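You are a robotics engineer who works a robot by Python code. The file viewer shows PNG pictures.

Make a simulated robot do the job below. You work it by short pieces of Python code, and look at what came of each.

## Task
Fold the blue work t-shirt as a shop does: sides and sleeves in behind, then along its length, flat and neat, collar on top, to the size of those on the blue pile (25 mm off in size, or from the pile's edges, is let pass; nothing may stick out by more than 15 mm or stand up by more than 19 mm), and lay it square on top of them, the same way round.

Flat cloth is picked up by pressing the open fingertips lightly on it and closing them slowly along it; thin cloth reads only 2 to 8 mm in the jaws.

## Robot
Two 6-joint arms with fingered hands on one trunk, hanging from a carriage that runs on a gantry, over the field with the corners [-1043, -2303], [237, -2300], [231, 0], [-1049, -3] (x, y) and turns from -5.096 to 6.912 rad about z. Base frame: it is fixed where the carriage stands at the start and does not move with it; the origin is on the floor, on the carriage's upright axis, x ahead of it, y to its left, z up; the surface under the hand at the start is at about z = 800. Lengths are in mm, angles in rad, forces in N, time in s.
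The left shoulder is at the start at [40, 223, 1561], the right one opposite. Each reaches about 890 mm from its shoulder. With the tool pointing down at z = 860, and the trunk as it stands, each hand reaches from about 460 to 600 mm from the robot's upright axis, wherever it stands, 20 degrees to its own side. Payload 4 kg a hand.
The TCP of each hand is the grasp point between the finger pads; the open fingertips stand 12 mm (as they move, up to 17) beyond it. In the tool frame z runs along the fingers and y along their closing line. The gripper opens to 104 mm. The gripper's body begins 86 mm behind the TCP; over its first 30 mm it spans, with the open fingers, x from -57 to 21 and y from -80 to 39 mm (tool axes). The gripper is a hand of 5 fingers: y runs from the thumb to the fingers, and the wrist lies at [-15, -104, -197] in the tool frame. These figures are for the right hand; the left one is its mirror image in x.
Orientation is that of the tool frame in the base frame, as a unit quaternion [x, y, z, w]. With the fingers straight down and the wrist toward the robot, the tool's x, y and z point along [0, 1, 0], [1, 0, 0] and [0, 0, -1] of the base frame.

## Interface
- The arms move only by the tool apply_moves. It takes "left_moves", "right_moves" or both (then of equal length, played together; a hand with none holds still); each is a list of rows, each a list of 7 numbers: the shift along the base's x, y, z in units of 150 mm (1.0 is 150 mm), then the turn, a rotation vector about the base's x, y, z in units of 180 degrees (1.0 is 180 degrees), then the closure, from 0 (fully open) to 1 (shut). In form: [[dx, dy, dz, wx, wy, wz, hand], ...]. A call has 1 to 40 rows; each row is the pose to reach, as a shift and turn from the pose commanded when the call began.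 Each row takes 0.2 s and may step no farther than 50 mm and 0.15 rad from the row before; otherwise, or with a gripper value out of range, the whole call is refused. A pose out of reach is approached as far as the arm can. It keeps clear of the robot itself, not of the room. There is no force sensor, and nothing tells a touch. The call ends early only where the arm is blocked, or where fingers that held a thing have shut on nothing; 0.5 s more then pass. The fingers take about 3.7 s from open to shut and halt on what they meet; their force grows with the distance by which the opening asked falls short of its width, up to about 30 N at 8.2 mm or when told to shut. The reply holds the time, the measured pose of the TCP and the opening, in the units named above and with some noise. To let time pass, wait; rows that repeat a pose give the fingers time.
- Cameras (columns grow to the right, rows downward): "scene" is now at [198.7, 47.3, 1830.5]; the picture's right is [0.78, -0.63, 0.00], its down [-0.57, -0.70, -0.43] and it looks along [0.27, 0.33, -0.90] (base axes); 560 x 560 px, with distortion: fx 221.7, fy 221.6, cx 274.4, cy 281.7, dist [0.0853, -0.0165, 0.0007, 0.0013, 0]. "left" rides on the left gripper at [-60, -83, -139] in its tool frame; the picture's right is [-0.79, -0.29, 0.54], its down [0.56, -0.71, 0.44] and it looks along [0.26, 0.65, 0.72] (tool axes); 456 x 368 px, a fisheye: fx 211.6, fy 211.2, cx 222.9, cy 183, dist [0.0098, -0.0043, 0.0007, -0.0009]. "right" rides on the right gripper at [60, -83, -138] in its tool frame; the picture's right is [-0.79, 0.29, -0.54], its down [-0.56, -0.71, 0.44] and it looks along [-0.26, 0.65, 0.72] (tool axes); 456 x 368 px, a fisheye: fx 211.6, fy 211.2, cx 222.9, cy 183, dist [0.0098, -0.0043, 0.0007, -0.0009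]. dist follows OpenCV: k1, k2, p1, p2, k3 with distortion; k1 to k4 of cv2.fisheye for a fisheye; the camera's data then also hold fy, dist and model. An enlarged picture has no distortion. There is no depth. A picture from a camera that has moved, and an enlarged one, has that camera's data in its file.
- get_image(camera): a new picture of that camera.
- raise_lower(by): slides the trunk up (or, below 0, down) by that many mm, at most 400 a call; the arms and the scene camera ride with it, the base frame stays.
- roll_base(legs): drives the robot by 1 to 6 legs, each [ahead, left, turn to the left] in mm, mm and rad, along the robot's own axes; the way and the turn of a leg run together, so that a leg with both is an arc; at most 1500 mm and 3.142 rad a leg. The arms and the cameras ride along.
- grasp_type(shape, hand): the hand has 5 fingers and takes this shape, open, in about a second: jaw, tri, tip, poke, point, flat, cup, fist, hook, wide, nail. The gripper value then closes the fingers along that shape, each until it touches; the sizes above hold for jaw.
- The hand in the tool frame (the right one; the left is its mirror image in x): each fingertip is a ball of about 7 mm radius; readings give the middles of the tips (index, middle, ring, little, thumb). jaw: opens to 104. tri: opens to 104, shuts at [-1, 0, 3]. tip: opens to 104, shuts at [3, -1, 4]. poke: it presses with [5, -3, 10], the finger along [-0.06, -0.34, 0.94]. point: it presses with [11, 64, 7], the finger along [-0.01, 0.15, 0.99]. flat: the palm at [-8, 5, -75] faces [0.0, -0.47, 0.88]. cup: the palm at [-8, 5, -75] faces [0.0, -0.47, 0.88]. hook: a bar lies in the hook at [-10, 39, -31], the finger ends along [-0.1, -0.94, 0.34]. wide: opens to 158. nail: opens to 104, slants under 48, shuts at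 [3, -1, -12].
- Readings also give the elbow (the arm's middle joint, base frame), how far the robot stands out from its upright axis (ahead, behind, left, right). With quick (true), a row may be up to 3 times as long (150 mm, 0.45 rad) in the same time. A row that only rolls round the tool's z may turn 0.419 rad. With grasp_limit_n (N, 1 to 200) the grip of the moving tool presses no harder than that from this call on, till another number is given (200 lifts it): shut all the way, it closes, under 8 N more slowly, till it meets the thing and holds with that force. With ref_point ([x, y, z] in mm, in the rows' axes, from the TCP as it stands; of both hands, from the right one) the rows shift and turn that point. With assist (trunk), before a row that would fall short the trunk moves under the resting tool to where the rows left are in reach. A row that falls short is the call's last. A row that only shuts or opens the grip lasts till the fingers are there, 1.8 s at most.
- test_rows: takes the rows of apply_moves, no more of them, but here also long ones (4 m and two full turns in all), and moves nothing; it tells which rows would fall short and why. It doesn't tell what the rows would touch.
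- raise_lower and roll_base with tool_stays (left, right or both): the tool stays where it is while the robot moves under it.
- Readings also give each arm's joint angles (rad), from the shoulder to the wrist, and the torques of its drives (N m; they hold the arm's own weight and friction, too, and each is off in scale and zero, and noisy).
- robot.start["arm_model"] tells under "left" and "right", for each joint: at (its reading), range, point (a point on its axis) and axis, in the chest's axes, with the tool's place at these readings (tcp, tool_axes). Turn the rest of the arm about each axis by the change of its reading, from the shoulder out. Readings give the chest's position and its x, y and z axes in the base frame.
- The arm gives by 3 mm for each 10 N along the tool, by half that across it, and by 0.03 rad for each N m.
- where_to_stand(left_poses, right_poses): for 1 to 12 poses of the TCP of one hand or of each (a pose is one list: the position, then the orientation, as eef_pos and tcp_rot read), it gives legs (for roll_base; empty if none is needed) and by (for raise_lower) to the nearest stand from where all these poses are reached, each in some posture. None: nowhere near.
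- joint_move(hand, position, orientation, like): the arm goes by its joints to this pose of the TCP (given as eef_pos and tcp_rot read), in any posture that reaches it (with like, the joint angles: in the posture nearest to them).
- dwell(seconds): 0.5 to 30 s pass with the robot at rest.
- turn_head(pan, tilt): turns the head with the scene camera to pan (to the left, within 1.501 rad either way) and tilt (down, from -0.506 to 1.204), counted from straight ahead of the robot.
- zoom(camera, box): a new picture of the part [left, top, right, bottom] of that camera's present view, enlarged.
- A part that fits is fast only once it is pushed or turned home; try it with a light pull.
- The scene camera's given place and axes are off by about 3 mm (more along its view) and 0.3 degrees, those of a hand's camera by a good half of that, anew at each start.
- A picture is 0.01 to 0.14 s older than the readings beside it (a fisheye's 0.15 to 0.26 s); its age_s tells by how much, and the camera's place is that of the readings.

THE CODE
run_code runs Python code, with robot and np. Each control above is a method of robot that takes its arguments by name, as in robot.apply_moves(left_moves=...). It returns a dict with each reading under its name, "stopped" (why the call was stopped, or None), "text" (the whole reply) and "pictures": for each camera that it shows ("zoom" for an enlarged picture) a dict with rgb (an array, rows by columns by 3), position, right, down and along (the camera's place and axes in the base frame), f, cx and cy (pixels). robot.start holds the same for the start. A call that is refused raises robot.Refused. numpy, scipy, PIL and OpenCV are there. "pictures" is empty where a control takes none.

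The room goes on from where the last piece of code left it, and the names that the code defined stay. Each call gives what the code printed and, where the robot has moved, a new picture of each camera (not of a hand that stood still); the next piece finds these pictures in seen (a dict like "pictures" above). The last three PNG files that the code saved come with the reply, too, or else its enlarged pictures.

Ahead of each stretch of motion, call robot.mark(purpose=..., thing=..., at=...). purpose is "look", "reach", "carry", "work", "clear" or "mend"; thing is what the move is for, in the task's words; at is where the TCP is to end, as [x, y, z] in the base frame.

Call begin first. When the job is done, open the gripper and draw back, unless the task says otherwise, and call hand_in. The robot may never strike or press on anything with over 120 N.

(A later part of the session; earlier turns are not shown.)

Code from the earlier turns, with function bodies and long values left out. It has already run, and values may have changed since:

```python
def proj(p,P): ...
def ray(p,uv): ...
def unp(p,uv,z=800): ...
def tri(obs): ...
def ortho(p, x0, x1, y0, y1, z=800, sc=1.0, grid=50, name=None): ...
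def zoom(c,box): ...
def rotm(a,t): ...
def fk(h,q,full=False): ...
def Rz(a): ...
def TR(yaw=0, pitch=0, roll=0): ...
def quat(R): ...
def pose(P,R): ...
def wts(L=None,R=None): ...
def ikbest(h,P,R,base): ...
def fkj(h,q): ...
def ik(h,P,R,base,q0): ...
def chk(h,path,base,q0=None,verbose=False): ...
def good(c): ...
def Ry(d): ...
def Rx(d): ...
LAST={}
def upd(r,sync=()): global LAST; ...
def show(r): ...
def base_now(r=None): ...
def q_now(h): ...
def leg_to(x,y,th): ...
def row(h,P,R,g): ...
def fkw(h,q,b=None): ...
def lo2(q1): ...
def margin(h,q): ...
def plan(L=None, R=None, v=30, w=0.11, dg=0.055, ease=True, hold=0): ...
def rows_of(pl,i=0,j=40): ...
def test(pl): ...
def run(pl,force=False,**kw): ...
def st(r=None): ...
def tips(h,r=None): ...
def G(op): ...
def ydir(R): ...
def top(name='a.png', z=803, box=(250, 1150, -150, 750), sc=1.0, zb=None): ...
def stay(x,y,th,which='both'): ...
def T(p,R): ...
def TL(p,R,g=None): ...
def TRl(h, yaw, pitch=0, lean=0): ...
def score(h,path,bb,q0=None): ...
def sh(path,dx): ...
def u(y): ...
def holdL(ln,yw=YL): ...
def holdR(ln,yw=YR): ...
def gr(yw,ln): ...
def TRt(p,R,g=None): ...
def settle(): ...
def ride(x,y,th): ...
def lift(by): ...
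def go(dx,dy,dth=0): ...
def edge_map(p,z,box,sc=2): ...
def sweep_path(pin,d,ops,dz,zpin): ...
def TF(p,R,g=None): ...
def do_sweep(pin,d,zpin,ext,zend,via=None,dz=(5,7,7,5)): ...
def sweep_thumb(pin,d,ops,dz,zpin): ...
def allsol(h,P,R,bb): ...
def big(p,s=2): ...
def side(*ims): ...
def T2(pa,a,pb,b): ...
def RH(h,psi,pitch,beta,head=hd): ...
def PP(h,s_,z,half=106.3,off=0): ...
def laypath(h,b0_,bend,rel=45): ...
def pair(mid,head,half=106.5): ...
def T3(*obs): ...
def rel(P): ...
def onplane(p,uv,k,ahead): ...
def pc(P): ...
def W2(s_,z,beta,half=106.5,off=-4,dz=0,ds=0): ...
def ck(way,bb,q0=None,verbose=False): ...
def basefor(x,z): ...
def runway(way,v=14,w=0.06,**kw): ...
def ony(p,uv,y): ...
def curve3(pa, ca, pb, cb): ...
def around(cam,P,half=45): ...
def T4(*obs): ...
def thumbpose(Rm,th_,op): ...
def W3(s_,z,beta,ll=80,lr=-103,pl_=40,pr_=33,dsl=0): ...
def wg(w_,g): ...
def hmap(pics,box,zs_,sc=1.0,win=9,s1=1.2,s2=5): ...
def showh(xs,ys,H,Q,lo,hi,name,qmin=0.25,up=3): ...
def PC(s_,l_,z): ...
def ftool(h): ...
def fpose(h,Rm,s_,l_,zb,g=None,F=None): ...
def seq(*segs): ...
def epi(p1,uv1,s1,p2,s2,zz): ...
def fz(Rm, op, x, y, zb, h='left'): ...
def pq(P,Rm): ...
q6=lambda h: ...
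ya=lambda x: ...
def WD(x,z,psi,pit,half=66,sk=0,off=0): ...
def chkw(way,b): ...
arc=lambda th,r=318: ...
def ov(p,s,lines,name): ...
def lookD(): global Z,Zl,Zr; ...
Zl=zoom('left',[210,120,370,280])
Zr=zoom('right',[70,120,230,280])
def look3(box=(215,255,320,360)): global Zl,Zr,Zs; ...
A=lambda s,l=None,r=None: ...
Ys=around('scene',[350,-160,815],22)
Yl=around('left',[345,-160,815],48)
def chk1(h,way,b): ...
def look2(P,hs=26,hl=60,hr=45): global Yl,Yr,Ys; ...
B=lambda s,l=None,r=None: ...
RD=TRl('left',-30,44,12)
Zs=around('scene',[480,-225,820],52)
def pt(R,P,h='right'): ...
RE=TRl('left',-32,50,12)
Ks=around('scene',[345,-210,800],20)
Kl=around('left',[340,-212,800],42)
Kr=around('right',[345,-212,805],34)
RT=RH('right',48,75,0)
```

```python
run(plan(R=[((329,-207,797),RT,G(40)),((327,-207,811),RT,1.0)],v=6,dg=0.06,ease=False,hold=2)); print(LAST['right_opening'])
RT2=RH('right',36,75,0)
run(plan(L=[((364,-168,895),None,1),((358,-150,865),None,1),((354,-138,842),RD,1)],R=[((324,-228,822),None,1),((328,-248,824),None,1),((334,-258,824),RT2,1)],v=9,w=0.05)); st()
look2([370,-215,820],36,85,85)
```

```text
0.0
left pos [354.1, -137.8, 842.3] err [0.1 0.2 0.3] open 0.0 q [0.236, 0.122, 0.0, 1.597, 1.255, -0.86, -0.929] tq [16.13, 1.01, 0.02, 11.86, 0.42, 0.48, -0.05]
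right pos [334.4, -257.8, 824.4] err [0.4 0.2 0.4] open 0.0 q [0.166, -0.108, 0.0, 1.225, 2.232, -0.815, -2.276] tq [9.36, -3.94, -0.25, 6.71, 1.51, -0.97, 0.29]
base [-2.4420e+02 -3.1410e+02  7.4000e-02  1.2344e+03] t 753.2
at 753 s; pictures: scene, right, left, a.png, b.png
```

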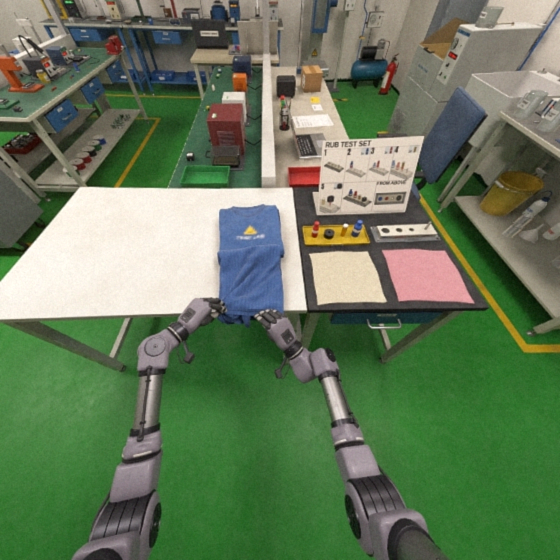

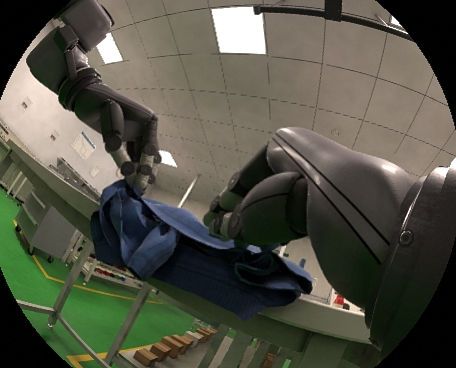

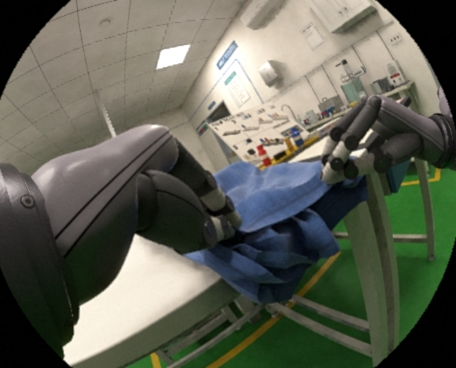

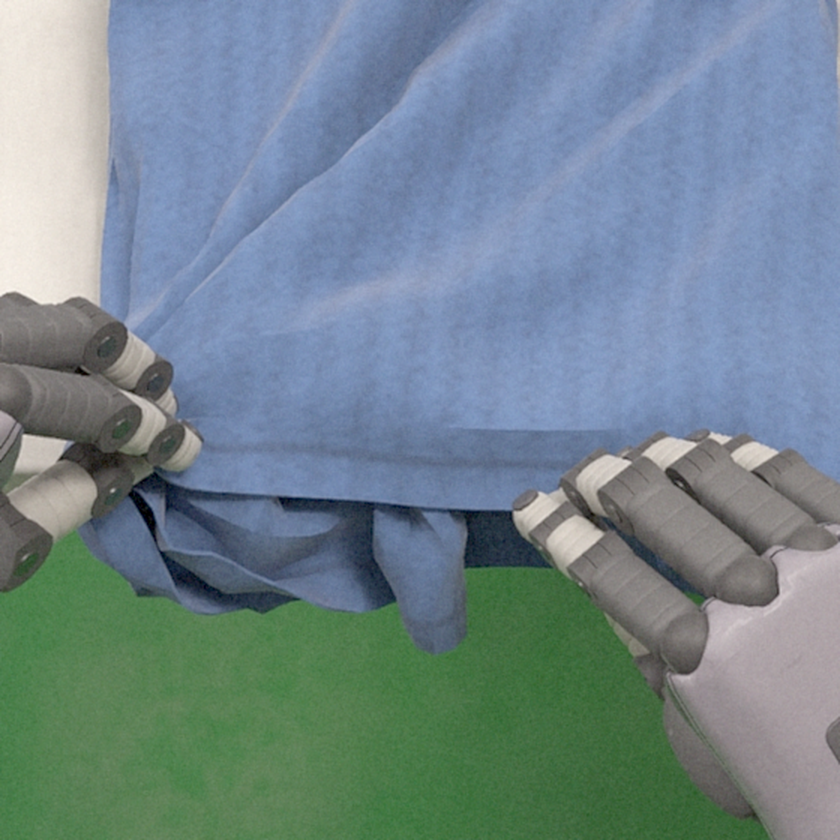

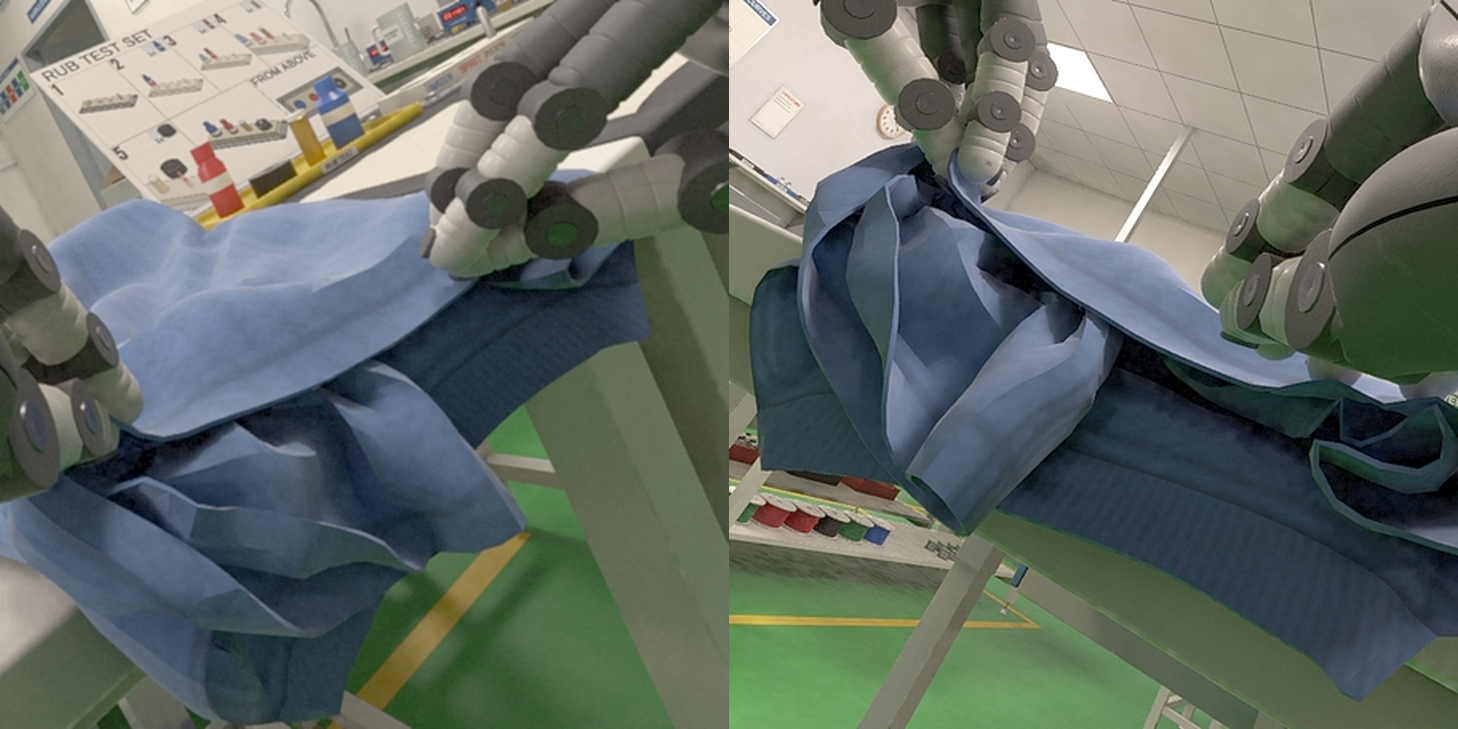

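```python
for nm,o in dict(e1=((462,645),(525,527),(965,533)),e2=((415,645),(470,550),(908,475)),lip=((350,612),(420,568),(890,445)),outer=((215,612),(305,636),(850,400)),top=((420,515),(375,365),(1085,320))).items():
    P,e=B(*o); print(nm,P,e,np.round(pc(P)))
RT=RH('right',50,76,-12)
F=np.array([[7.8,32,4.4],[-10.6,32,4.5],[-27.7,32,0],[-48.7,32,-12],[0,-32,3]])
w=thumbpose(RT,(329,-203,757),50); print(np.round(w[0]),np.round(w[0]+F@RT.T)); chk1('right',[w],base_now())
```

```text
e1 [ 328.6 -223.3  755.4] 3.9 [-274.   22.  755.]
e2 [ 328.8 -206.   759.4] 7.3 [-273.   40.  759.]
lip [ 336.4 -189.8  762.7] 5.7 [-264.   55.  763.]
outer [ 343.7 -154.4  764.8] 20.8 [-254.   90.  765.]
top [ 345.4 -214.3  808.7] 5.2 [-257.   30.  809.]
[ 325. -199.  790.] [[ 319. -186.  819.]
 [ 334. -196.  822.]
 [ 345. -210.  826.]
 [ 355. -231.  830.]
 [ 329. -203.  758.]]
right [ 325. -199.  790.] e 17.9 [ 0.6  -0.11  0.31  2.34 -1.39 -2.71] elb [ -13. -480.  942.] wr [ 211. -388.  731.]
at 753 s; pictures: none, as the robot has not moved
```

```python
RT=RH('right',46,78,0)
run(plan(L=[((360,-152,868),None,1),((368,-174,905),RE,1)],R=[((305,-268,822),None,G(26)),((296,-252,792),RT,G(56))],v=12,w=0.05,dg=0.06)); st()
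look2([335,-210,790],22,46,60)
```

```text
left pos [368.7, -173.9, 905.3] err [0.7 0.1 0.3] open 0.0 q [0.281, 0.054, 0.0, 1.676, 1.227, -0.887, -0.894] tq [17.08, -0.32, 0.3, 11.5, 0.64, 0.65, 0.02]
right pos [296.1, -252.6, 792.4] err [ 0.1 -0.6  0.4] open 34.3 q [0.215, -0.066, 0.0, 1.009, 2.281, -1.086, -2.309] tq [9.59, -3.31, -0.05, 5.45, 1.71, -0.93, 0.12]
base [-2.4430e+02 -3.1410e+02  7.4000e-02  1.2344e+03] t 758.1
at 758 s; pictures: scene, right, left, a.png, b.png
```

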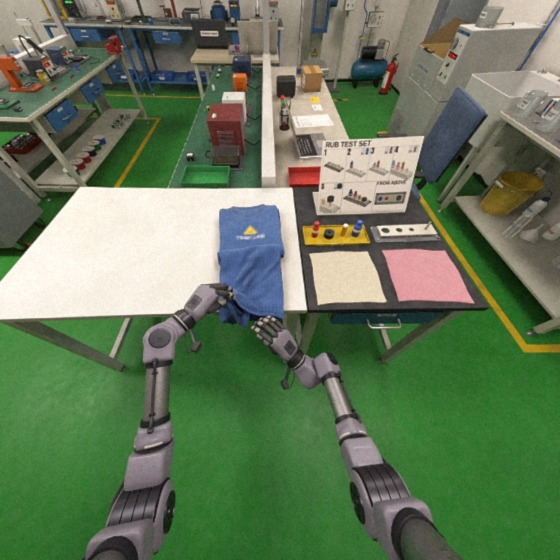

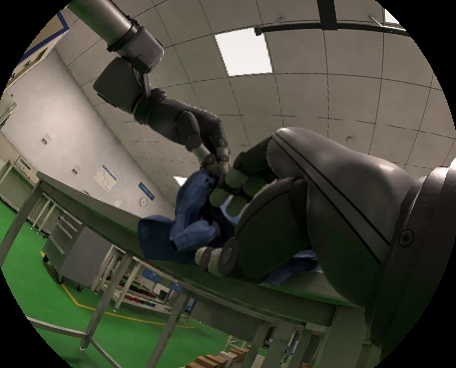

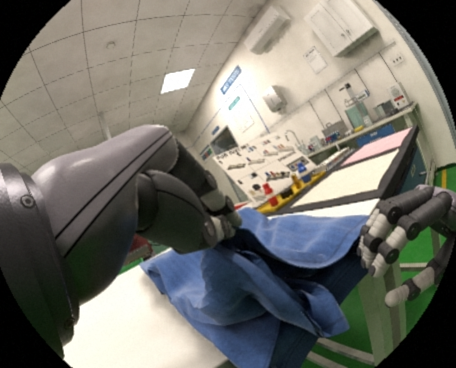

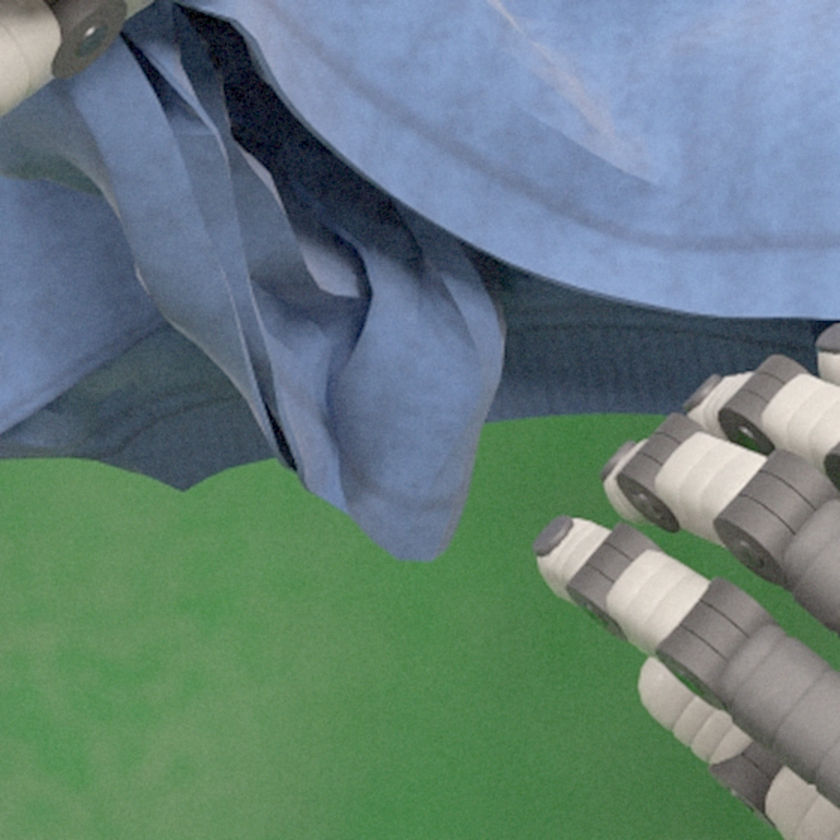

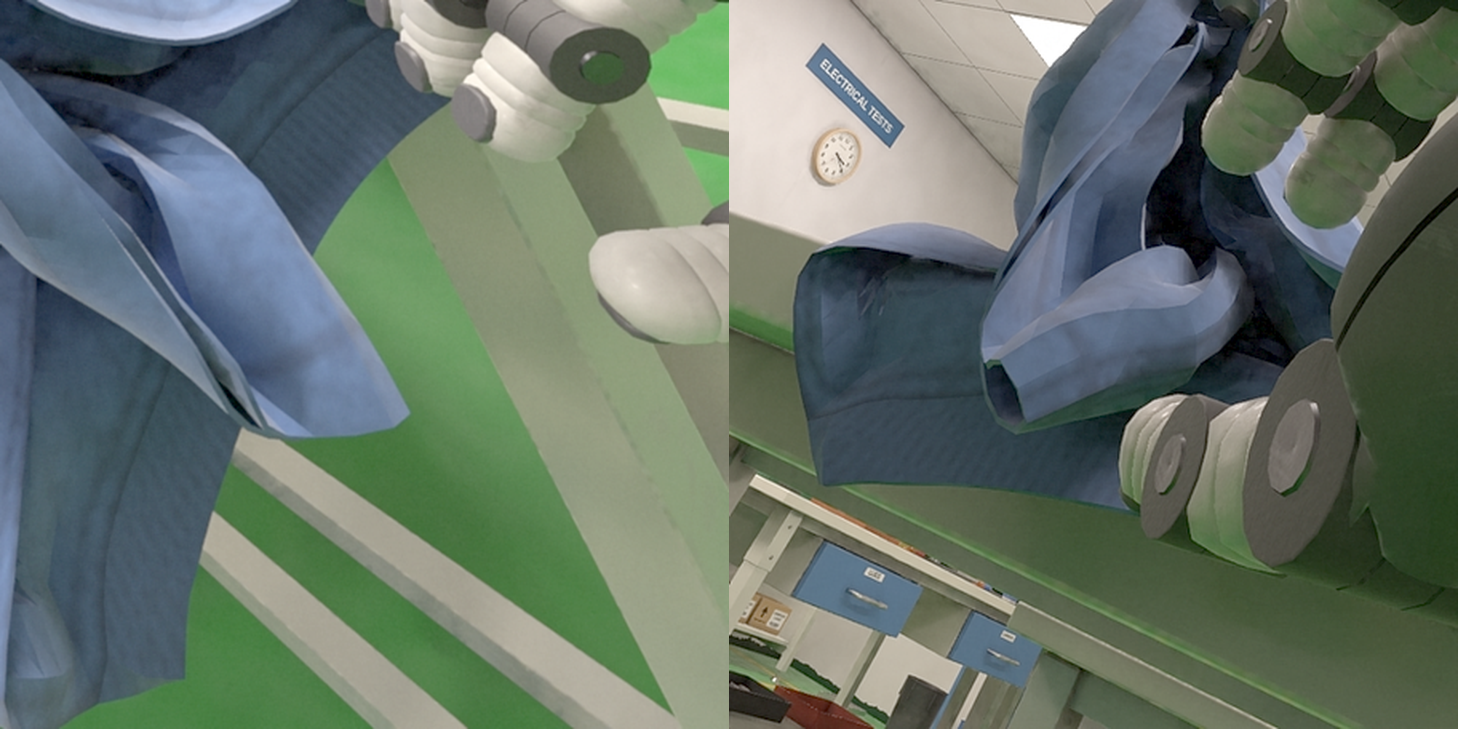

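```python
for nm,o in dict(e1=((440,558),(410,415),(1020,425)),e2=((310,490),(262,430),(985,345))).items():
    P,e=B(*o); print(nm,P,e,np.round(pc(P)))
epi(Ys,(410,440),1.5,Yl,1.6,[785,795,805])
w1=thumbpose(RT,(312,-228,755),58); w2=thumbpose(RT,(332,-203,755),58)
print(np.round(w2[0])); chk1('right',[w2],base_now()); print(test(plan(R=[w1,w2],v=10)))
```

```text
e1 [ 319.7 -210.4  763.8] 2.9 [-282.   36.  764.]
e2 [ 329.2 -186.5  776.3] 1.6 [-271.   59.  776.]
785 [ 335. -206.  785.] [265. 293.]
795 [ 330. -207.  795.] [268. 255.]
805 [ 325. -208.  805.] [271. 216.]
[ 335. -199.  792.]
right [ 335. -199.  792.] e 0.0 [ 0.49 -0.13  0.53  2.34 -1.17 -2.52] elb [  -4. -474.  948.] wr [ 210. -374.  731.]
['every row is in reach']
at 758 s; pictures: scene, right
```

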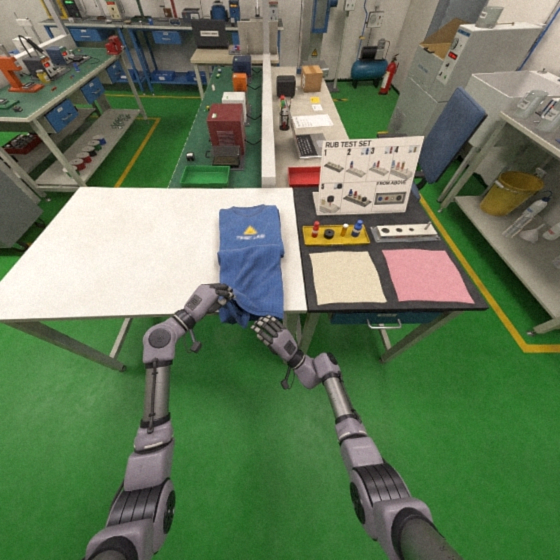

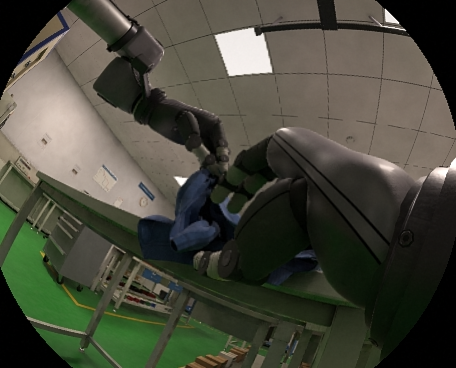

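```python
w1=thumbpose(RT,(312,-228,752),62); w2=thumbpose(RT,(335,-202,751),62)
run(seq(dict(R=[w1,w2],v=10),dict(R=[((335,-200,797),RT,G(34)),((329,-200,806),RT,1.0)],v=6,dg=0.05,ease=False,hold=3))); st(); print(np.round(tips('right')))
look2([335,-205,800],22,46,46)
```

```text
left pos [368.7, -173.9, 905.1] err [0.7 0.1 0.1] open 0.0 q [0.279, 0.052, 0.0, 1.676, 1.229, -0.885, -0.895] tq [17.46, -0.1, 0.15, 11.84, 0.55, 0.6, 0.0]
right pos [329.4, -199.9, 806.5] err [0.4 0.1 0.5] open 7.4 q [0.372, -0.145, 0.0, 0.803, 2.271, -1.07, -2.398] tq [11.61, -6.23, -0.09, 5.86, 1.58, -1.01, 0.16]
base [-2.4430e+02 -3.1410e+02  7.4000e-02  1.2343e+03] t 763.4
[[ 328. -191.  817.]
 [ 340. -202.  817.]
 [ 351. -215.  815.]
 [ 357. -237.  818.]
 [ 329. -200.  809.]]
at 763 s; pictures: scene, right, a.png, b.png
```

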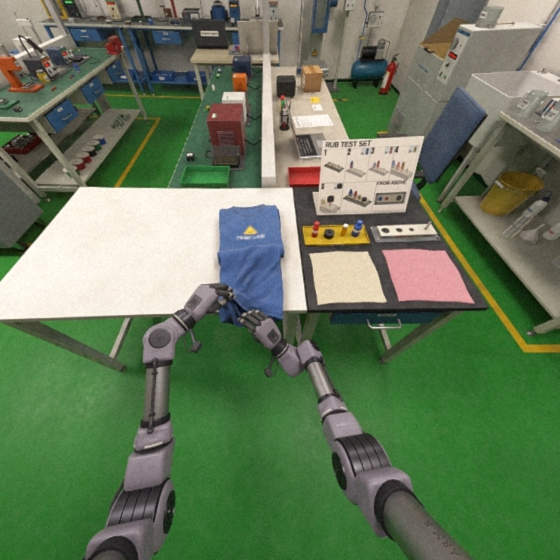

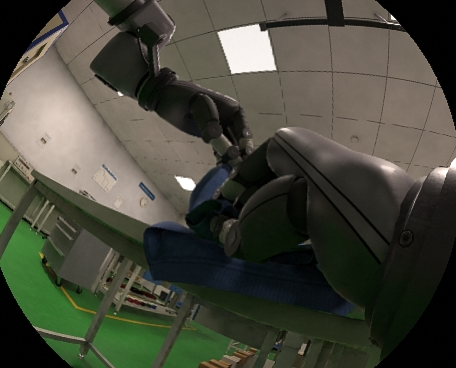

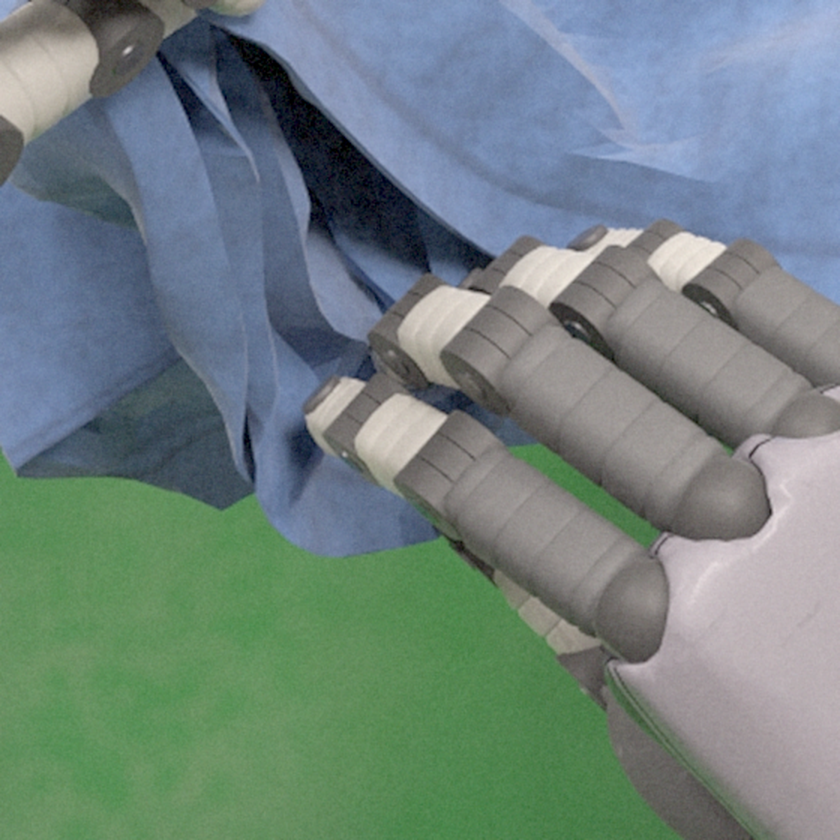

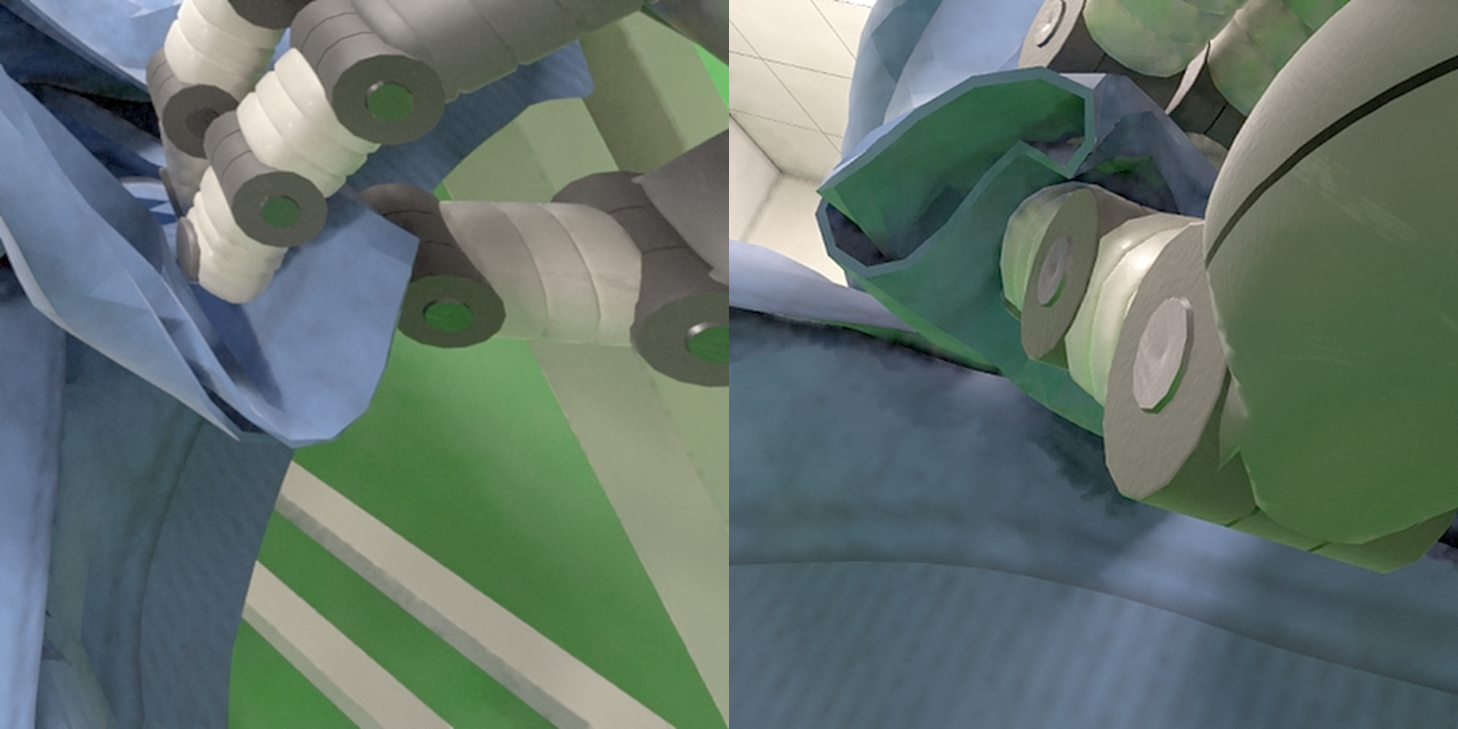

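```python
RT2=RH('right',40,76,0)
run(plan(L=[((366,-160,898),None,1),((360,-138,878),RD,1)],R=[((328,-226,828),None,1),((338,-260,852),RT2,1)],v=9,w=0.05)); st()
look2([380,-205,840],40,95,100)
```

```text
left pos [361.0, -137.4, 878.5] err [1.  0.6 0.5] open 0.0 q [0.26, 0.119, 0.0, 1.669, 1.18, -0.892, -0.817] tq [16.38, 1.09, 0.16, 12.02, 0.19, 0.68, -0.04]
right pos [338.1, -259.6, 852.2] err [0.1 0.4 0.2] open 3.5 q [0.175, -0.098, 0.0, 1.314, 2.136, -0.82, -2.115] tq [9.66, -3.61, -0.4, 6.51, 1.71, -0.66, 0.08]
base [-2.4440e+02 -3.1390e+02  7.4000e-02  1.2343e+03] t 765.8
at 766 s; pictures: scene, right, left, a.png, b.png
```

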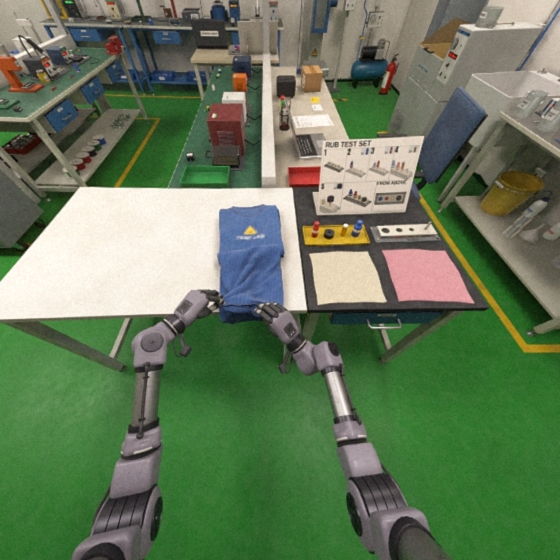

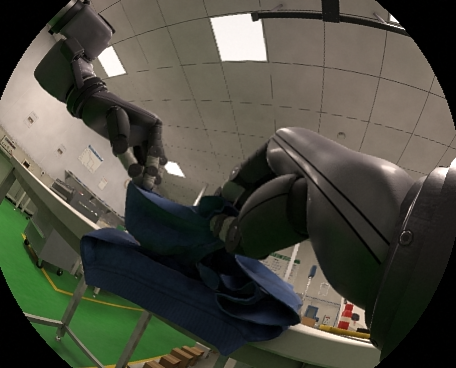

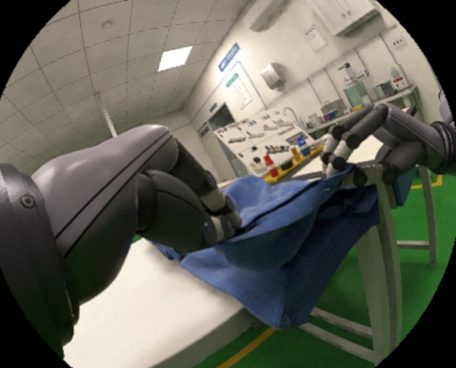

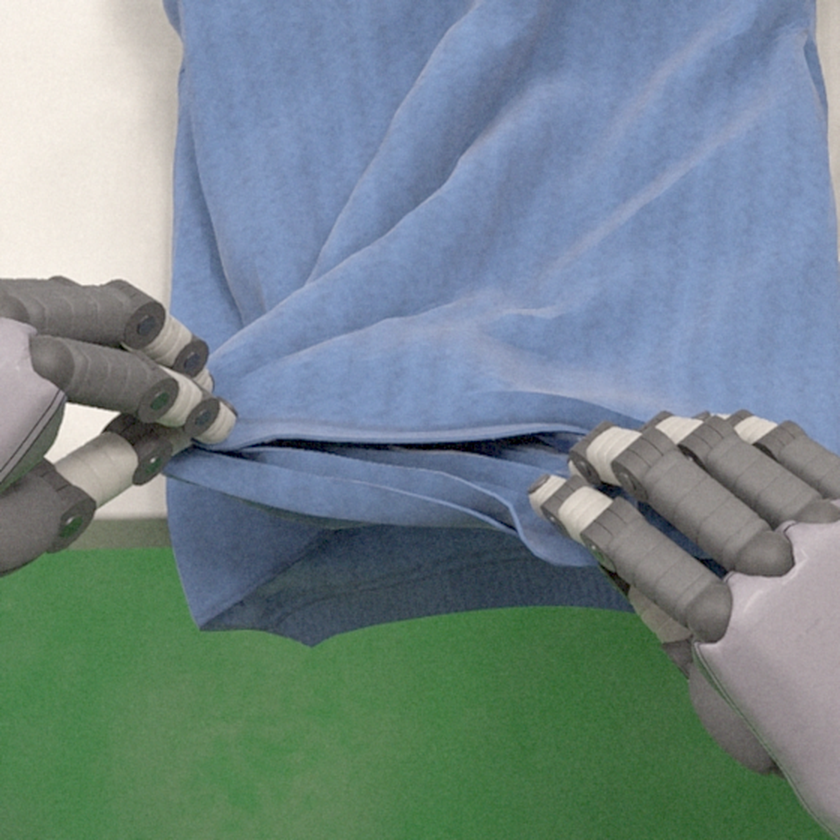

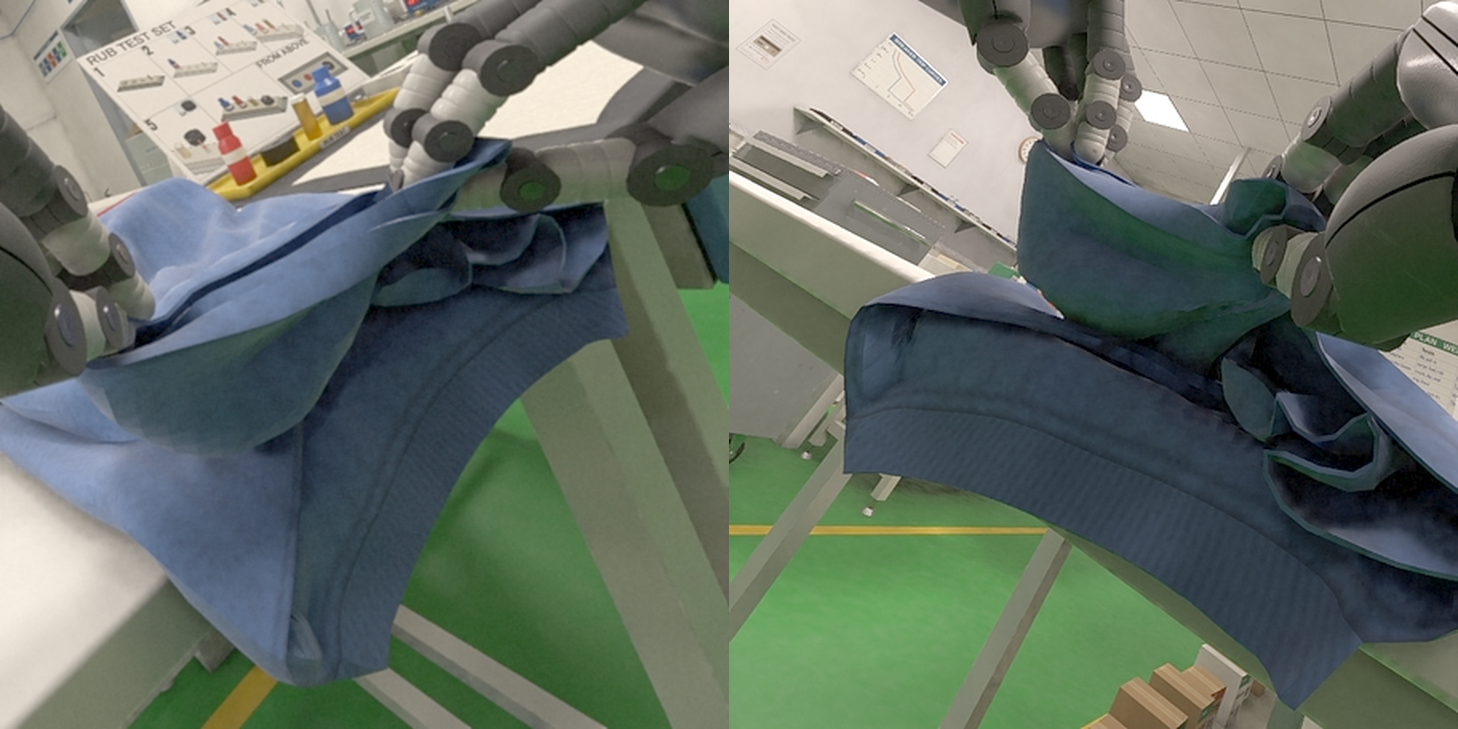

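```python
RD2=TRl('left',-30,52,12)
pl=seq(dict(L=[((352,-134,850),RD,1),((344,-131,826),RD2,1)],R=[((340,-264,834),None,1),((340,-264,816),RT2,1)],v=7,w=0.05),
       dict(L=[((344,-131,829),RD2,G(18))],R=[((340,-265,817),RT2,G(22))],v=6,dg=0.04,ease=False,hold=4))
run(pl); st()
robot.mark(purpose='clear',thing='blue work t-shirt: let go of the hem',at=[290,-105,880])
run(plan(L=[((318,-122,832),RD2,G(22)),((290,-100,885),RD,G(36))],R=[((310,-282,816),RT2,G(26)),((255,-345,850),RH('right',36,62,0),G(44))],v=14,w=0.06)); st()
def lookP():
    global Zs,Zl,Zr
    Zs=around('scene',[480,-225,820],52); big(Zs,1.9).save('/tmp/a.png')
    Zl=around('left',[380,-220,815],85); Zr=around('right',[380,-220,815],85); side(big(Zl,1.6),big(Zr,1.6)).save('/tmp/b.png')
lookP()
```

```text
left pos [344.6, -131.2, 829.3] err [ 0.6 -0.2  0.3] open 17.5 q [0.199, 0.185, 0.0, 1.522, 1.592, -0.785, -1.223] tq [15.94, 2.04, 0.0, 11.94, 0.77, 0.24, 0.0]
right pos [340.2, -264.8, 816.7] err [ 0.2  0.2 -0.3] open 23.0 q [0.236, -0.068, 0.0, 1.098, 2.271, -0.916, -2.276] tq [10.44, -3.89, 0.11, 6.06, 1.61, -0.88, 0.15]
base [-2.4430e+02 -3.1410e+02  7.4000e-02  1.2343e+03] t 770.8
left pos [290.1, -99.3, 885.3] err [0.1 0.7 0.3] open 35.0 q [0.058, 0.302, 0.0, 1.909, 1.292, -0.827, -0.73] tq [12.86, 3.17, 0.16, 10.95, 0.3, 0.85, -0.04]
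right pos [254.7, -345.0, 850.1] err [-0.3  0.   0.1] open 43.7 q [-0.19, -0.028, 0.0, 1.923, 1.597, -0.634, -1.515] tq [4.91, -2.67, -0.01, 6.8, 1.02, 0.15, 0.11]
base [-2.4450e+02 -3.1400e+02  7.4000e-02  1.2343e+03] t 773.4
at 773 s; pictures: scene, right, left, a.png, b.png
```

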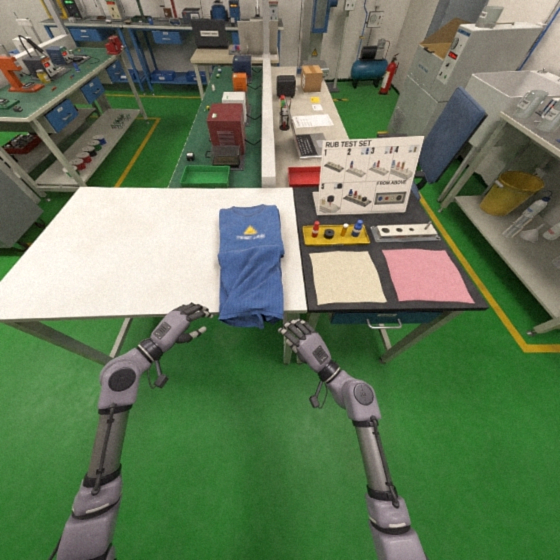

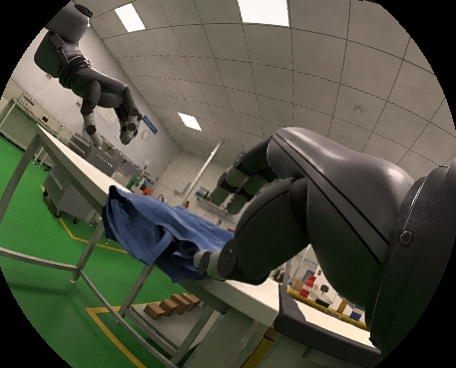

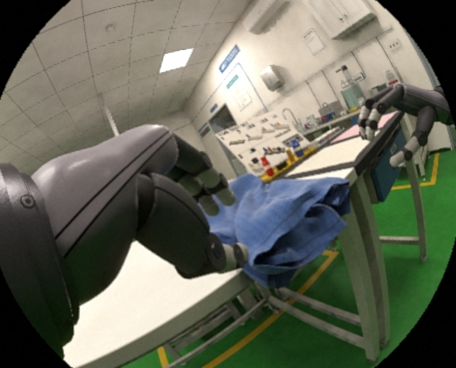

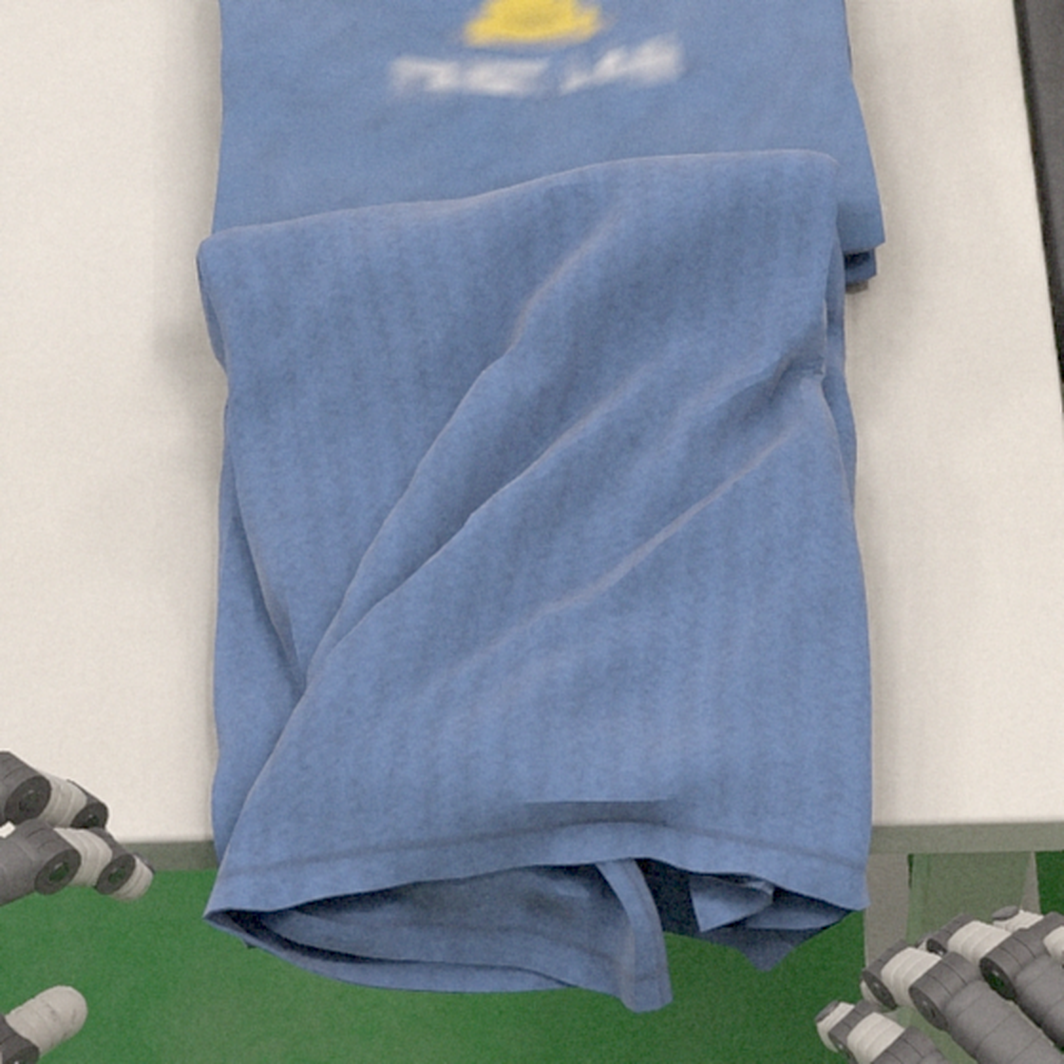

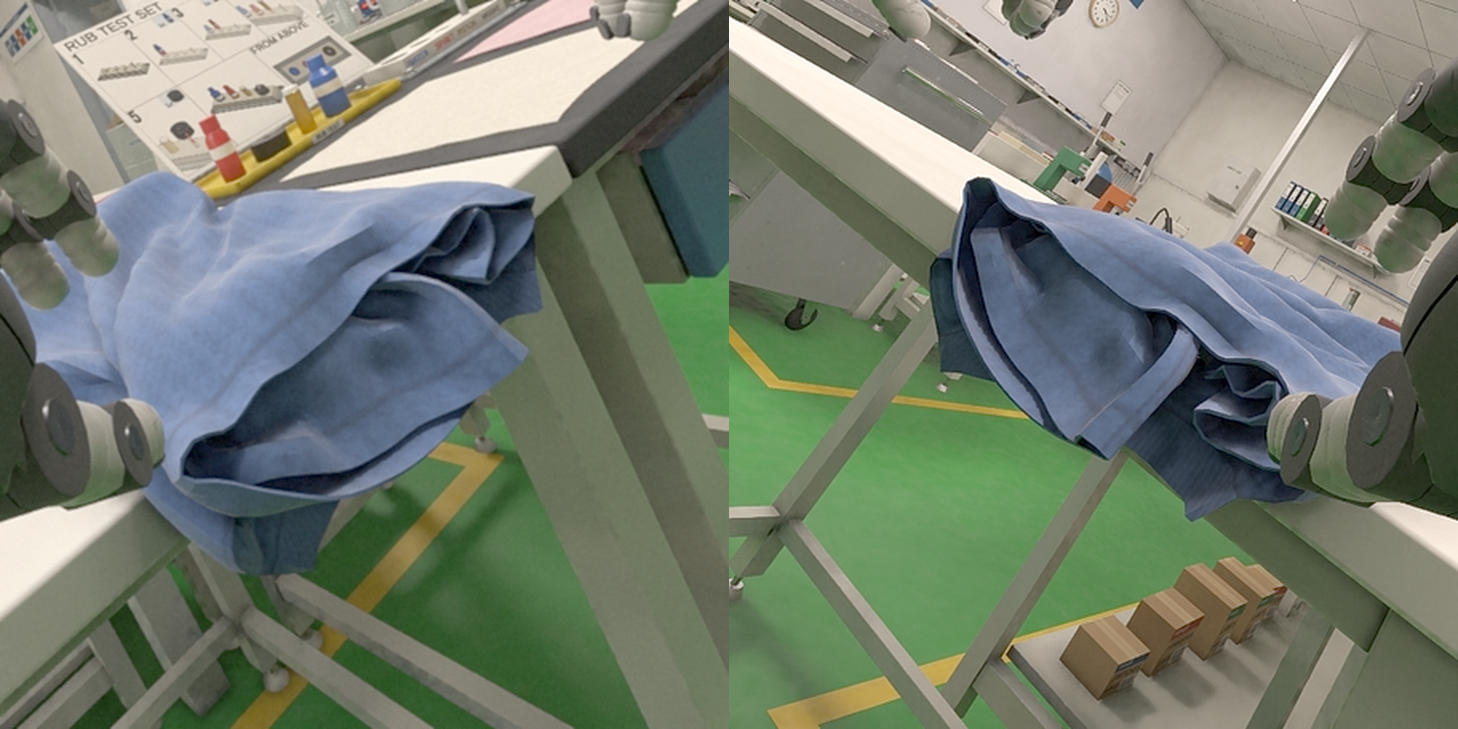

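```python
for uv,z in [((205,240),858),((350,208),858),((470,195),860),((620,160),862),((825,152),862),((205,915),820),((865,908),818),((560,868),820),((660,1005),775),((400,990),780)]:
    P=unp(Zs,np.array(uv)/1.9,z); print(uv,np.round(P),np.round(pc(P)))
RF=TRl('left',-78,42,0)
b=np.array(basefor(-95,1234))
chk1('left',[(PC(-10,185,900),RF,0),(PC(-5,115,862),RF,0),(PC(45,115,866),RF,0)],b)
RR=RH('right',36,35,0)
chk1('right',[((470,-370,960),RR,0)],b)
print(base_now(),b)
```

```text
(205, 240) [600. -95. 858.] [  6. 130. 858.]
(350, 208) [ 616. -150.  858.] [ 18.  74. 858.]
(470, 195) [ 620. -197.  860.] [ 18.  26. 860.]
(620, 160) [ 636. -256.  862.] [ 29. -34. 862.]
(825, 152) [ 638. -338.  862.] [  26. -115.  862.]
(205, 915) [ 330. -120.  820.] [-265.  125.  820.]
(865, 908) [ 328. -341.  818.] [-284.  -95.  818.]
(560, 868) [ 345. -238.  820.] [-260.    6.  820.]
(660, 1005) [ 314. -270.  775.] [-293.  -23.  775.]
(400, 990) [ 319. -180.  780.] [-280.   66.  780.]
left [580. -41. 900.] e 36.3 [ 1.16  0.23  0.25  1.45 -1.6  -1.75] elb [ 221.   50. 1082.] wr [514. 150. 992.]
left [ 590. -111.  862.] e 38.2 [ 1.11  0.12  0.25  1.43 -1.47 -1.78] elb [ 222.   13. 1065.] wr [518.  84. 958.]
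left [ 640. -107.  866.] e 65.4 [ 1.14  0.11  0.25  1.4  -1.35 -1.76] elb [ 228.    8. 1074.] wr [528.  76. 976.]
right [ 470 -370  960] e 0.0 [ 0.19 -0.04  2.13  0.61 -1.23 -0.5 ] elb [  54. -475.  902.] wr [ 329. -510. 1062.]
(-244.5, -314.0, 0.07416433525009224, 1234.3) [-9.50000000e+01 -2.77558074e+02  7.50491578e-02  1.23400000e+03]
at 773 s; pictures: none, as the robot has not moved
```

```python
b=np.array(basefor(10,1234)); b0=np.array(base_now()); d=b[:2]-b0[:2]; print(d)
chk1('left',[(PC(-10,185,900),RF,0),(PC(-5,115,862),RF,0),(PC(45,115,866),RF,0)],b)
RR=RH('right',45,32,0)
Lp=PC(-25,190,895)-np.r_[d,0]; Rp=np.array([560,-385,955])-np.r_[d,0]
pl=plan(L=[(Lp,RF,G(40))],R=[(Rp,RR,G(44))],v=24); print(test(pl))
robot.mark(purpose='mend',thing='blue work t-shirt: left end of the lengthwise fold',at=[float(v) for v in PC(-25,190,895)])
run(pl); go(d[0],d[1],b[2]-b0[2]); st()
Ys=around('scene',[590,-150,840],34); Yl=around('left',[590,-110,845],70); Yr=around('right',[560,-170,840],60)
big(Ys,1.5).save('/tmp/a.png'); side(big(Yl,1.6),big(Yr,1.6)).save('/tmp/b.png')
```

```text
[254.5         44.33691565]
left [580. -41. 900.] e 0.0 [ 0.63  0.33  1.17  1.66 -1.61 -1.32] elb [240.  82. 988.] wr [551. 167. 977.]
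left [ 590. -111.  862.] e 0.2 [ 0.61  0.18  1.13  1.52 -1.55 -1.39] elb [247.  32. 974.] wr [561.  97. 939.]
left [ 640. -107.  866.] e 0.3 [ 0.91  0.15  0.61  1.47 -1.55 -1.61] elb [ 315.   28. 1048.] wr [611. 101. 943.]
['every row is in reach']
left pos [563.6, -37.5, 894.7] err [0. 0. 0.] open 38.9 q [0.571, 0.354, 0.0, 1.243, 1.688, -1.6, -1.311] tq [20.86, 4.38, 0.12, 10.49, 1.22, 0.3, 0.01]
right pos [558.6, -384.7, 954.9] err [0. 0. 0.] open 43.7 q [0.197, 0.168, 0.0, 2.124, 0.883, -1.264, -0.503] tq [8.93, 1.82, -0.27, 5.95, 0.0, 1.19, 0.19]
base [ 8.6000e+00 -2.6970e+02  7.4000e-02  1.2343e+03] t 777.8
at 778 s; pictures: scene, right, left, a.png, b.png
```

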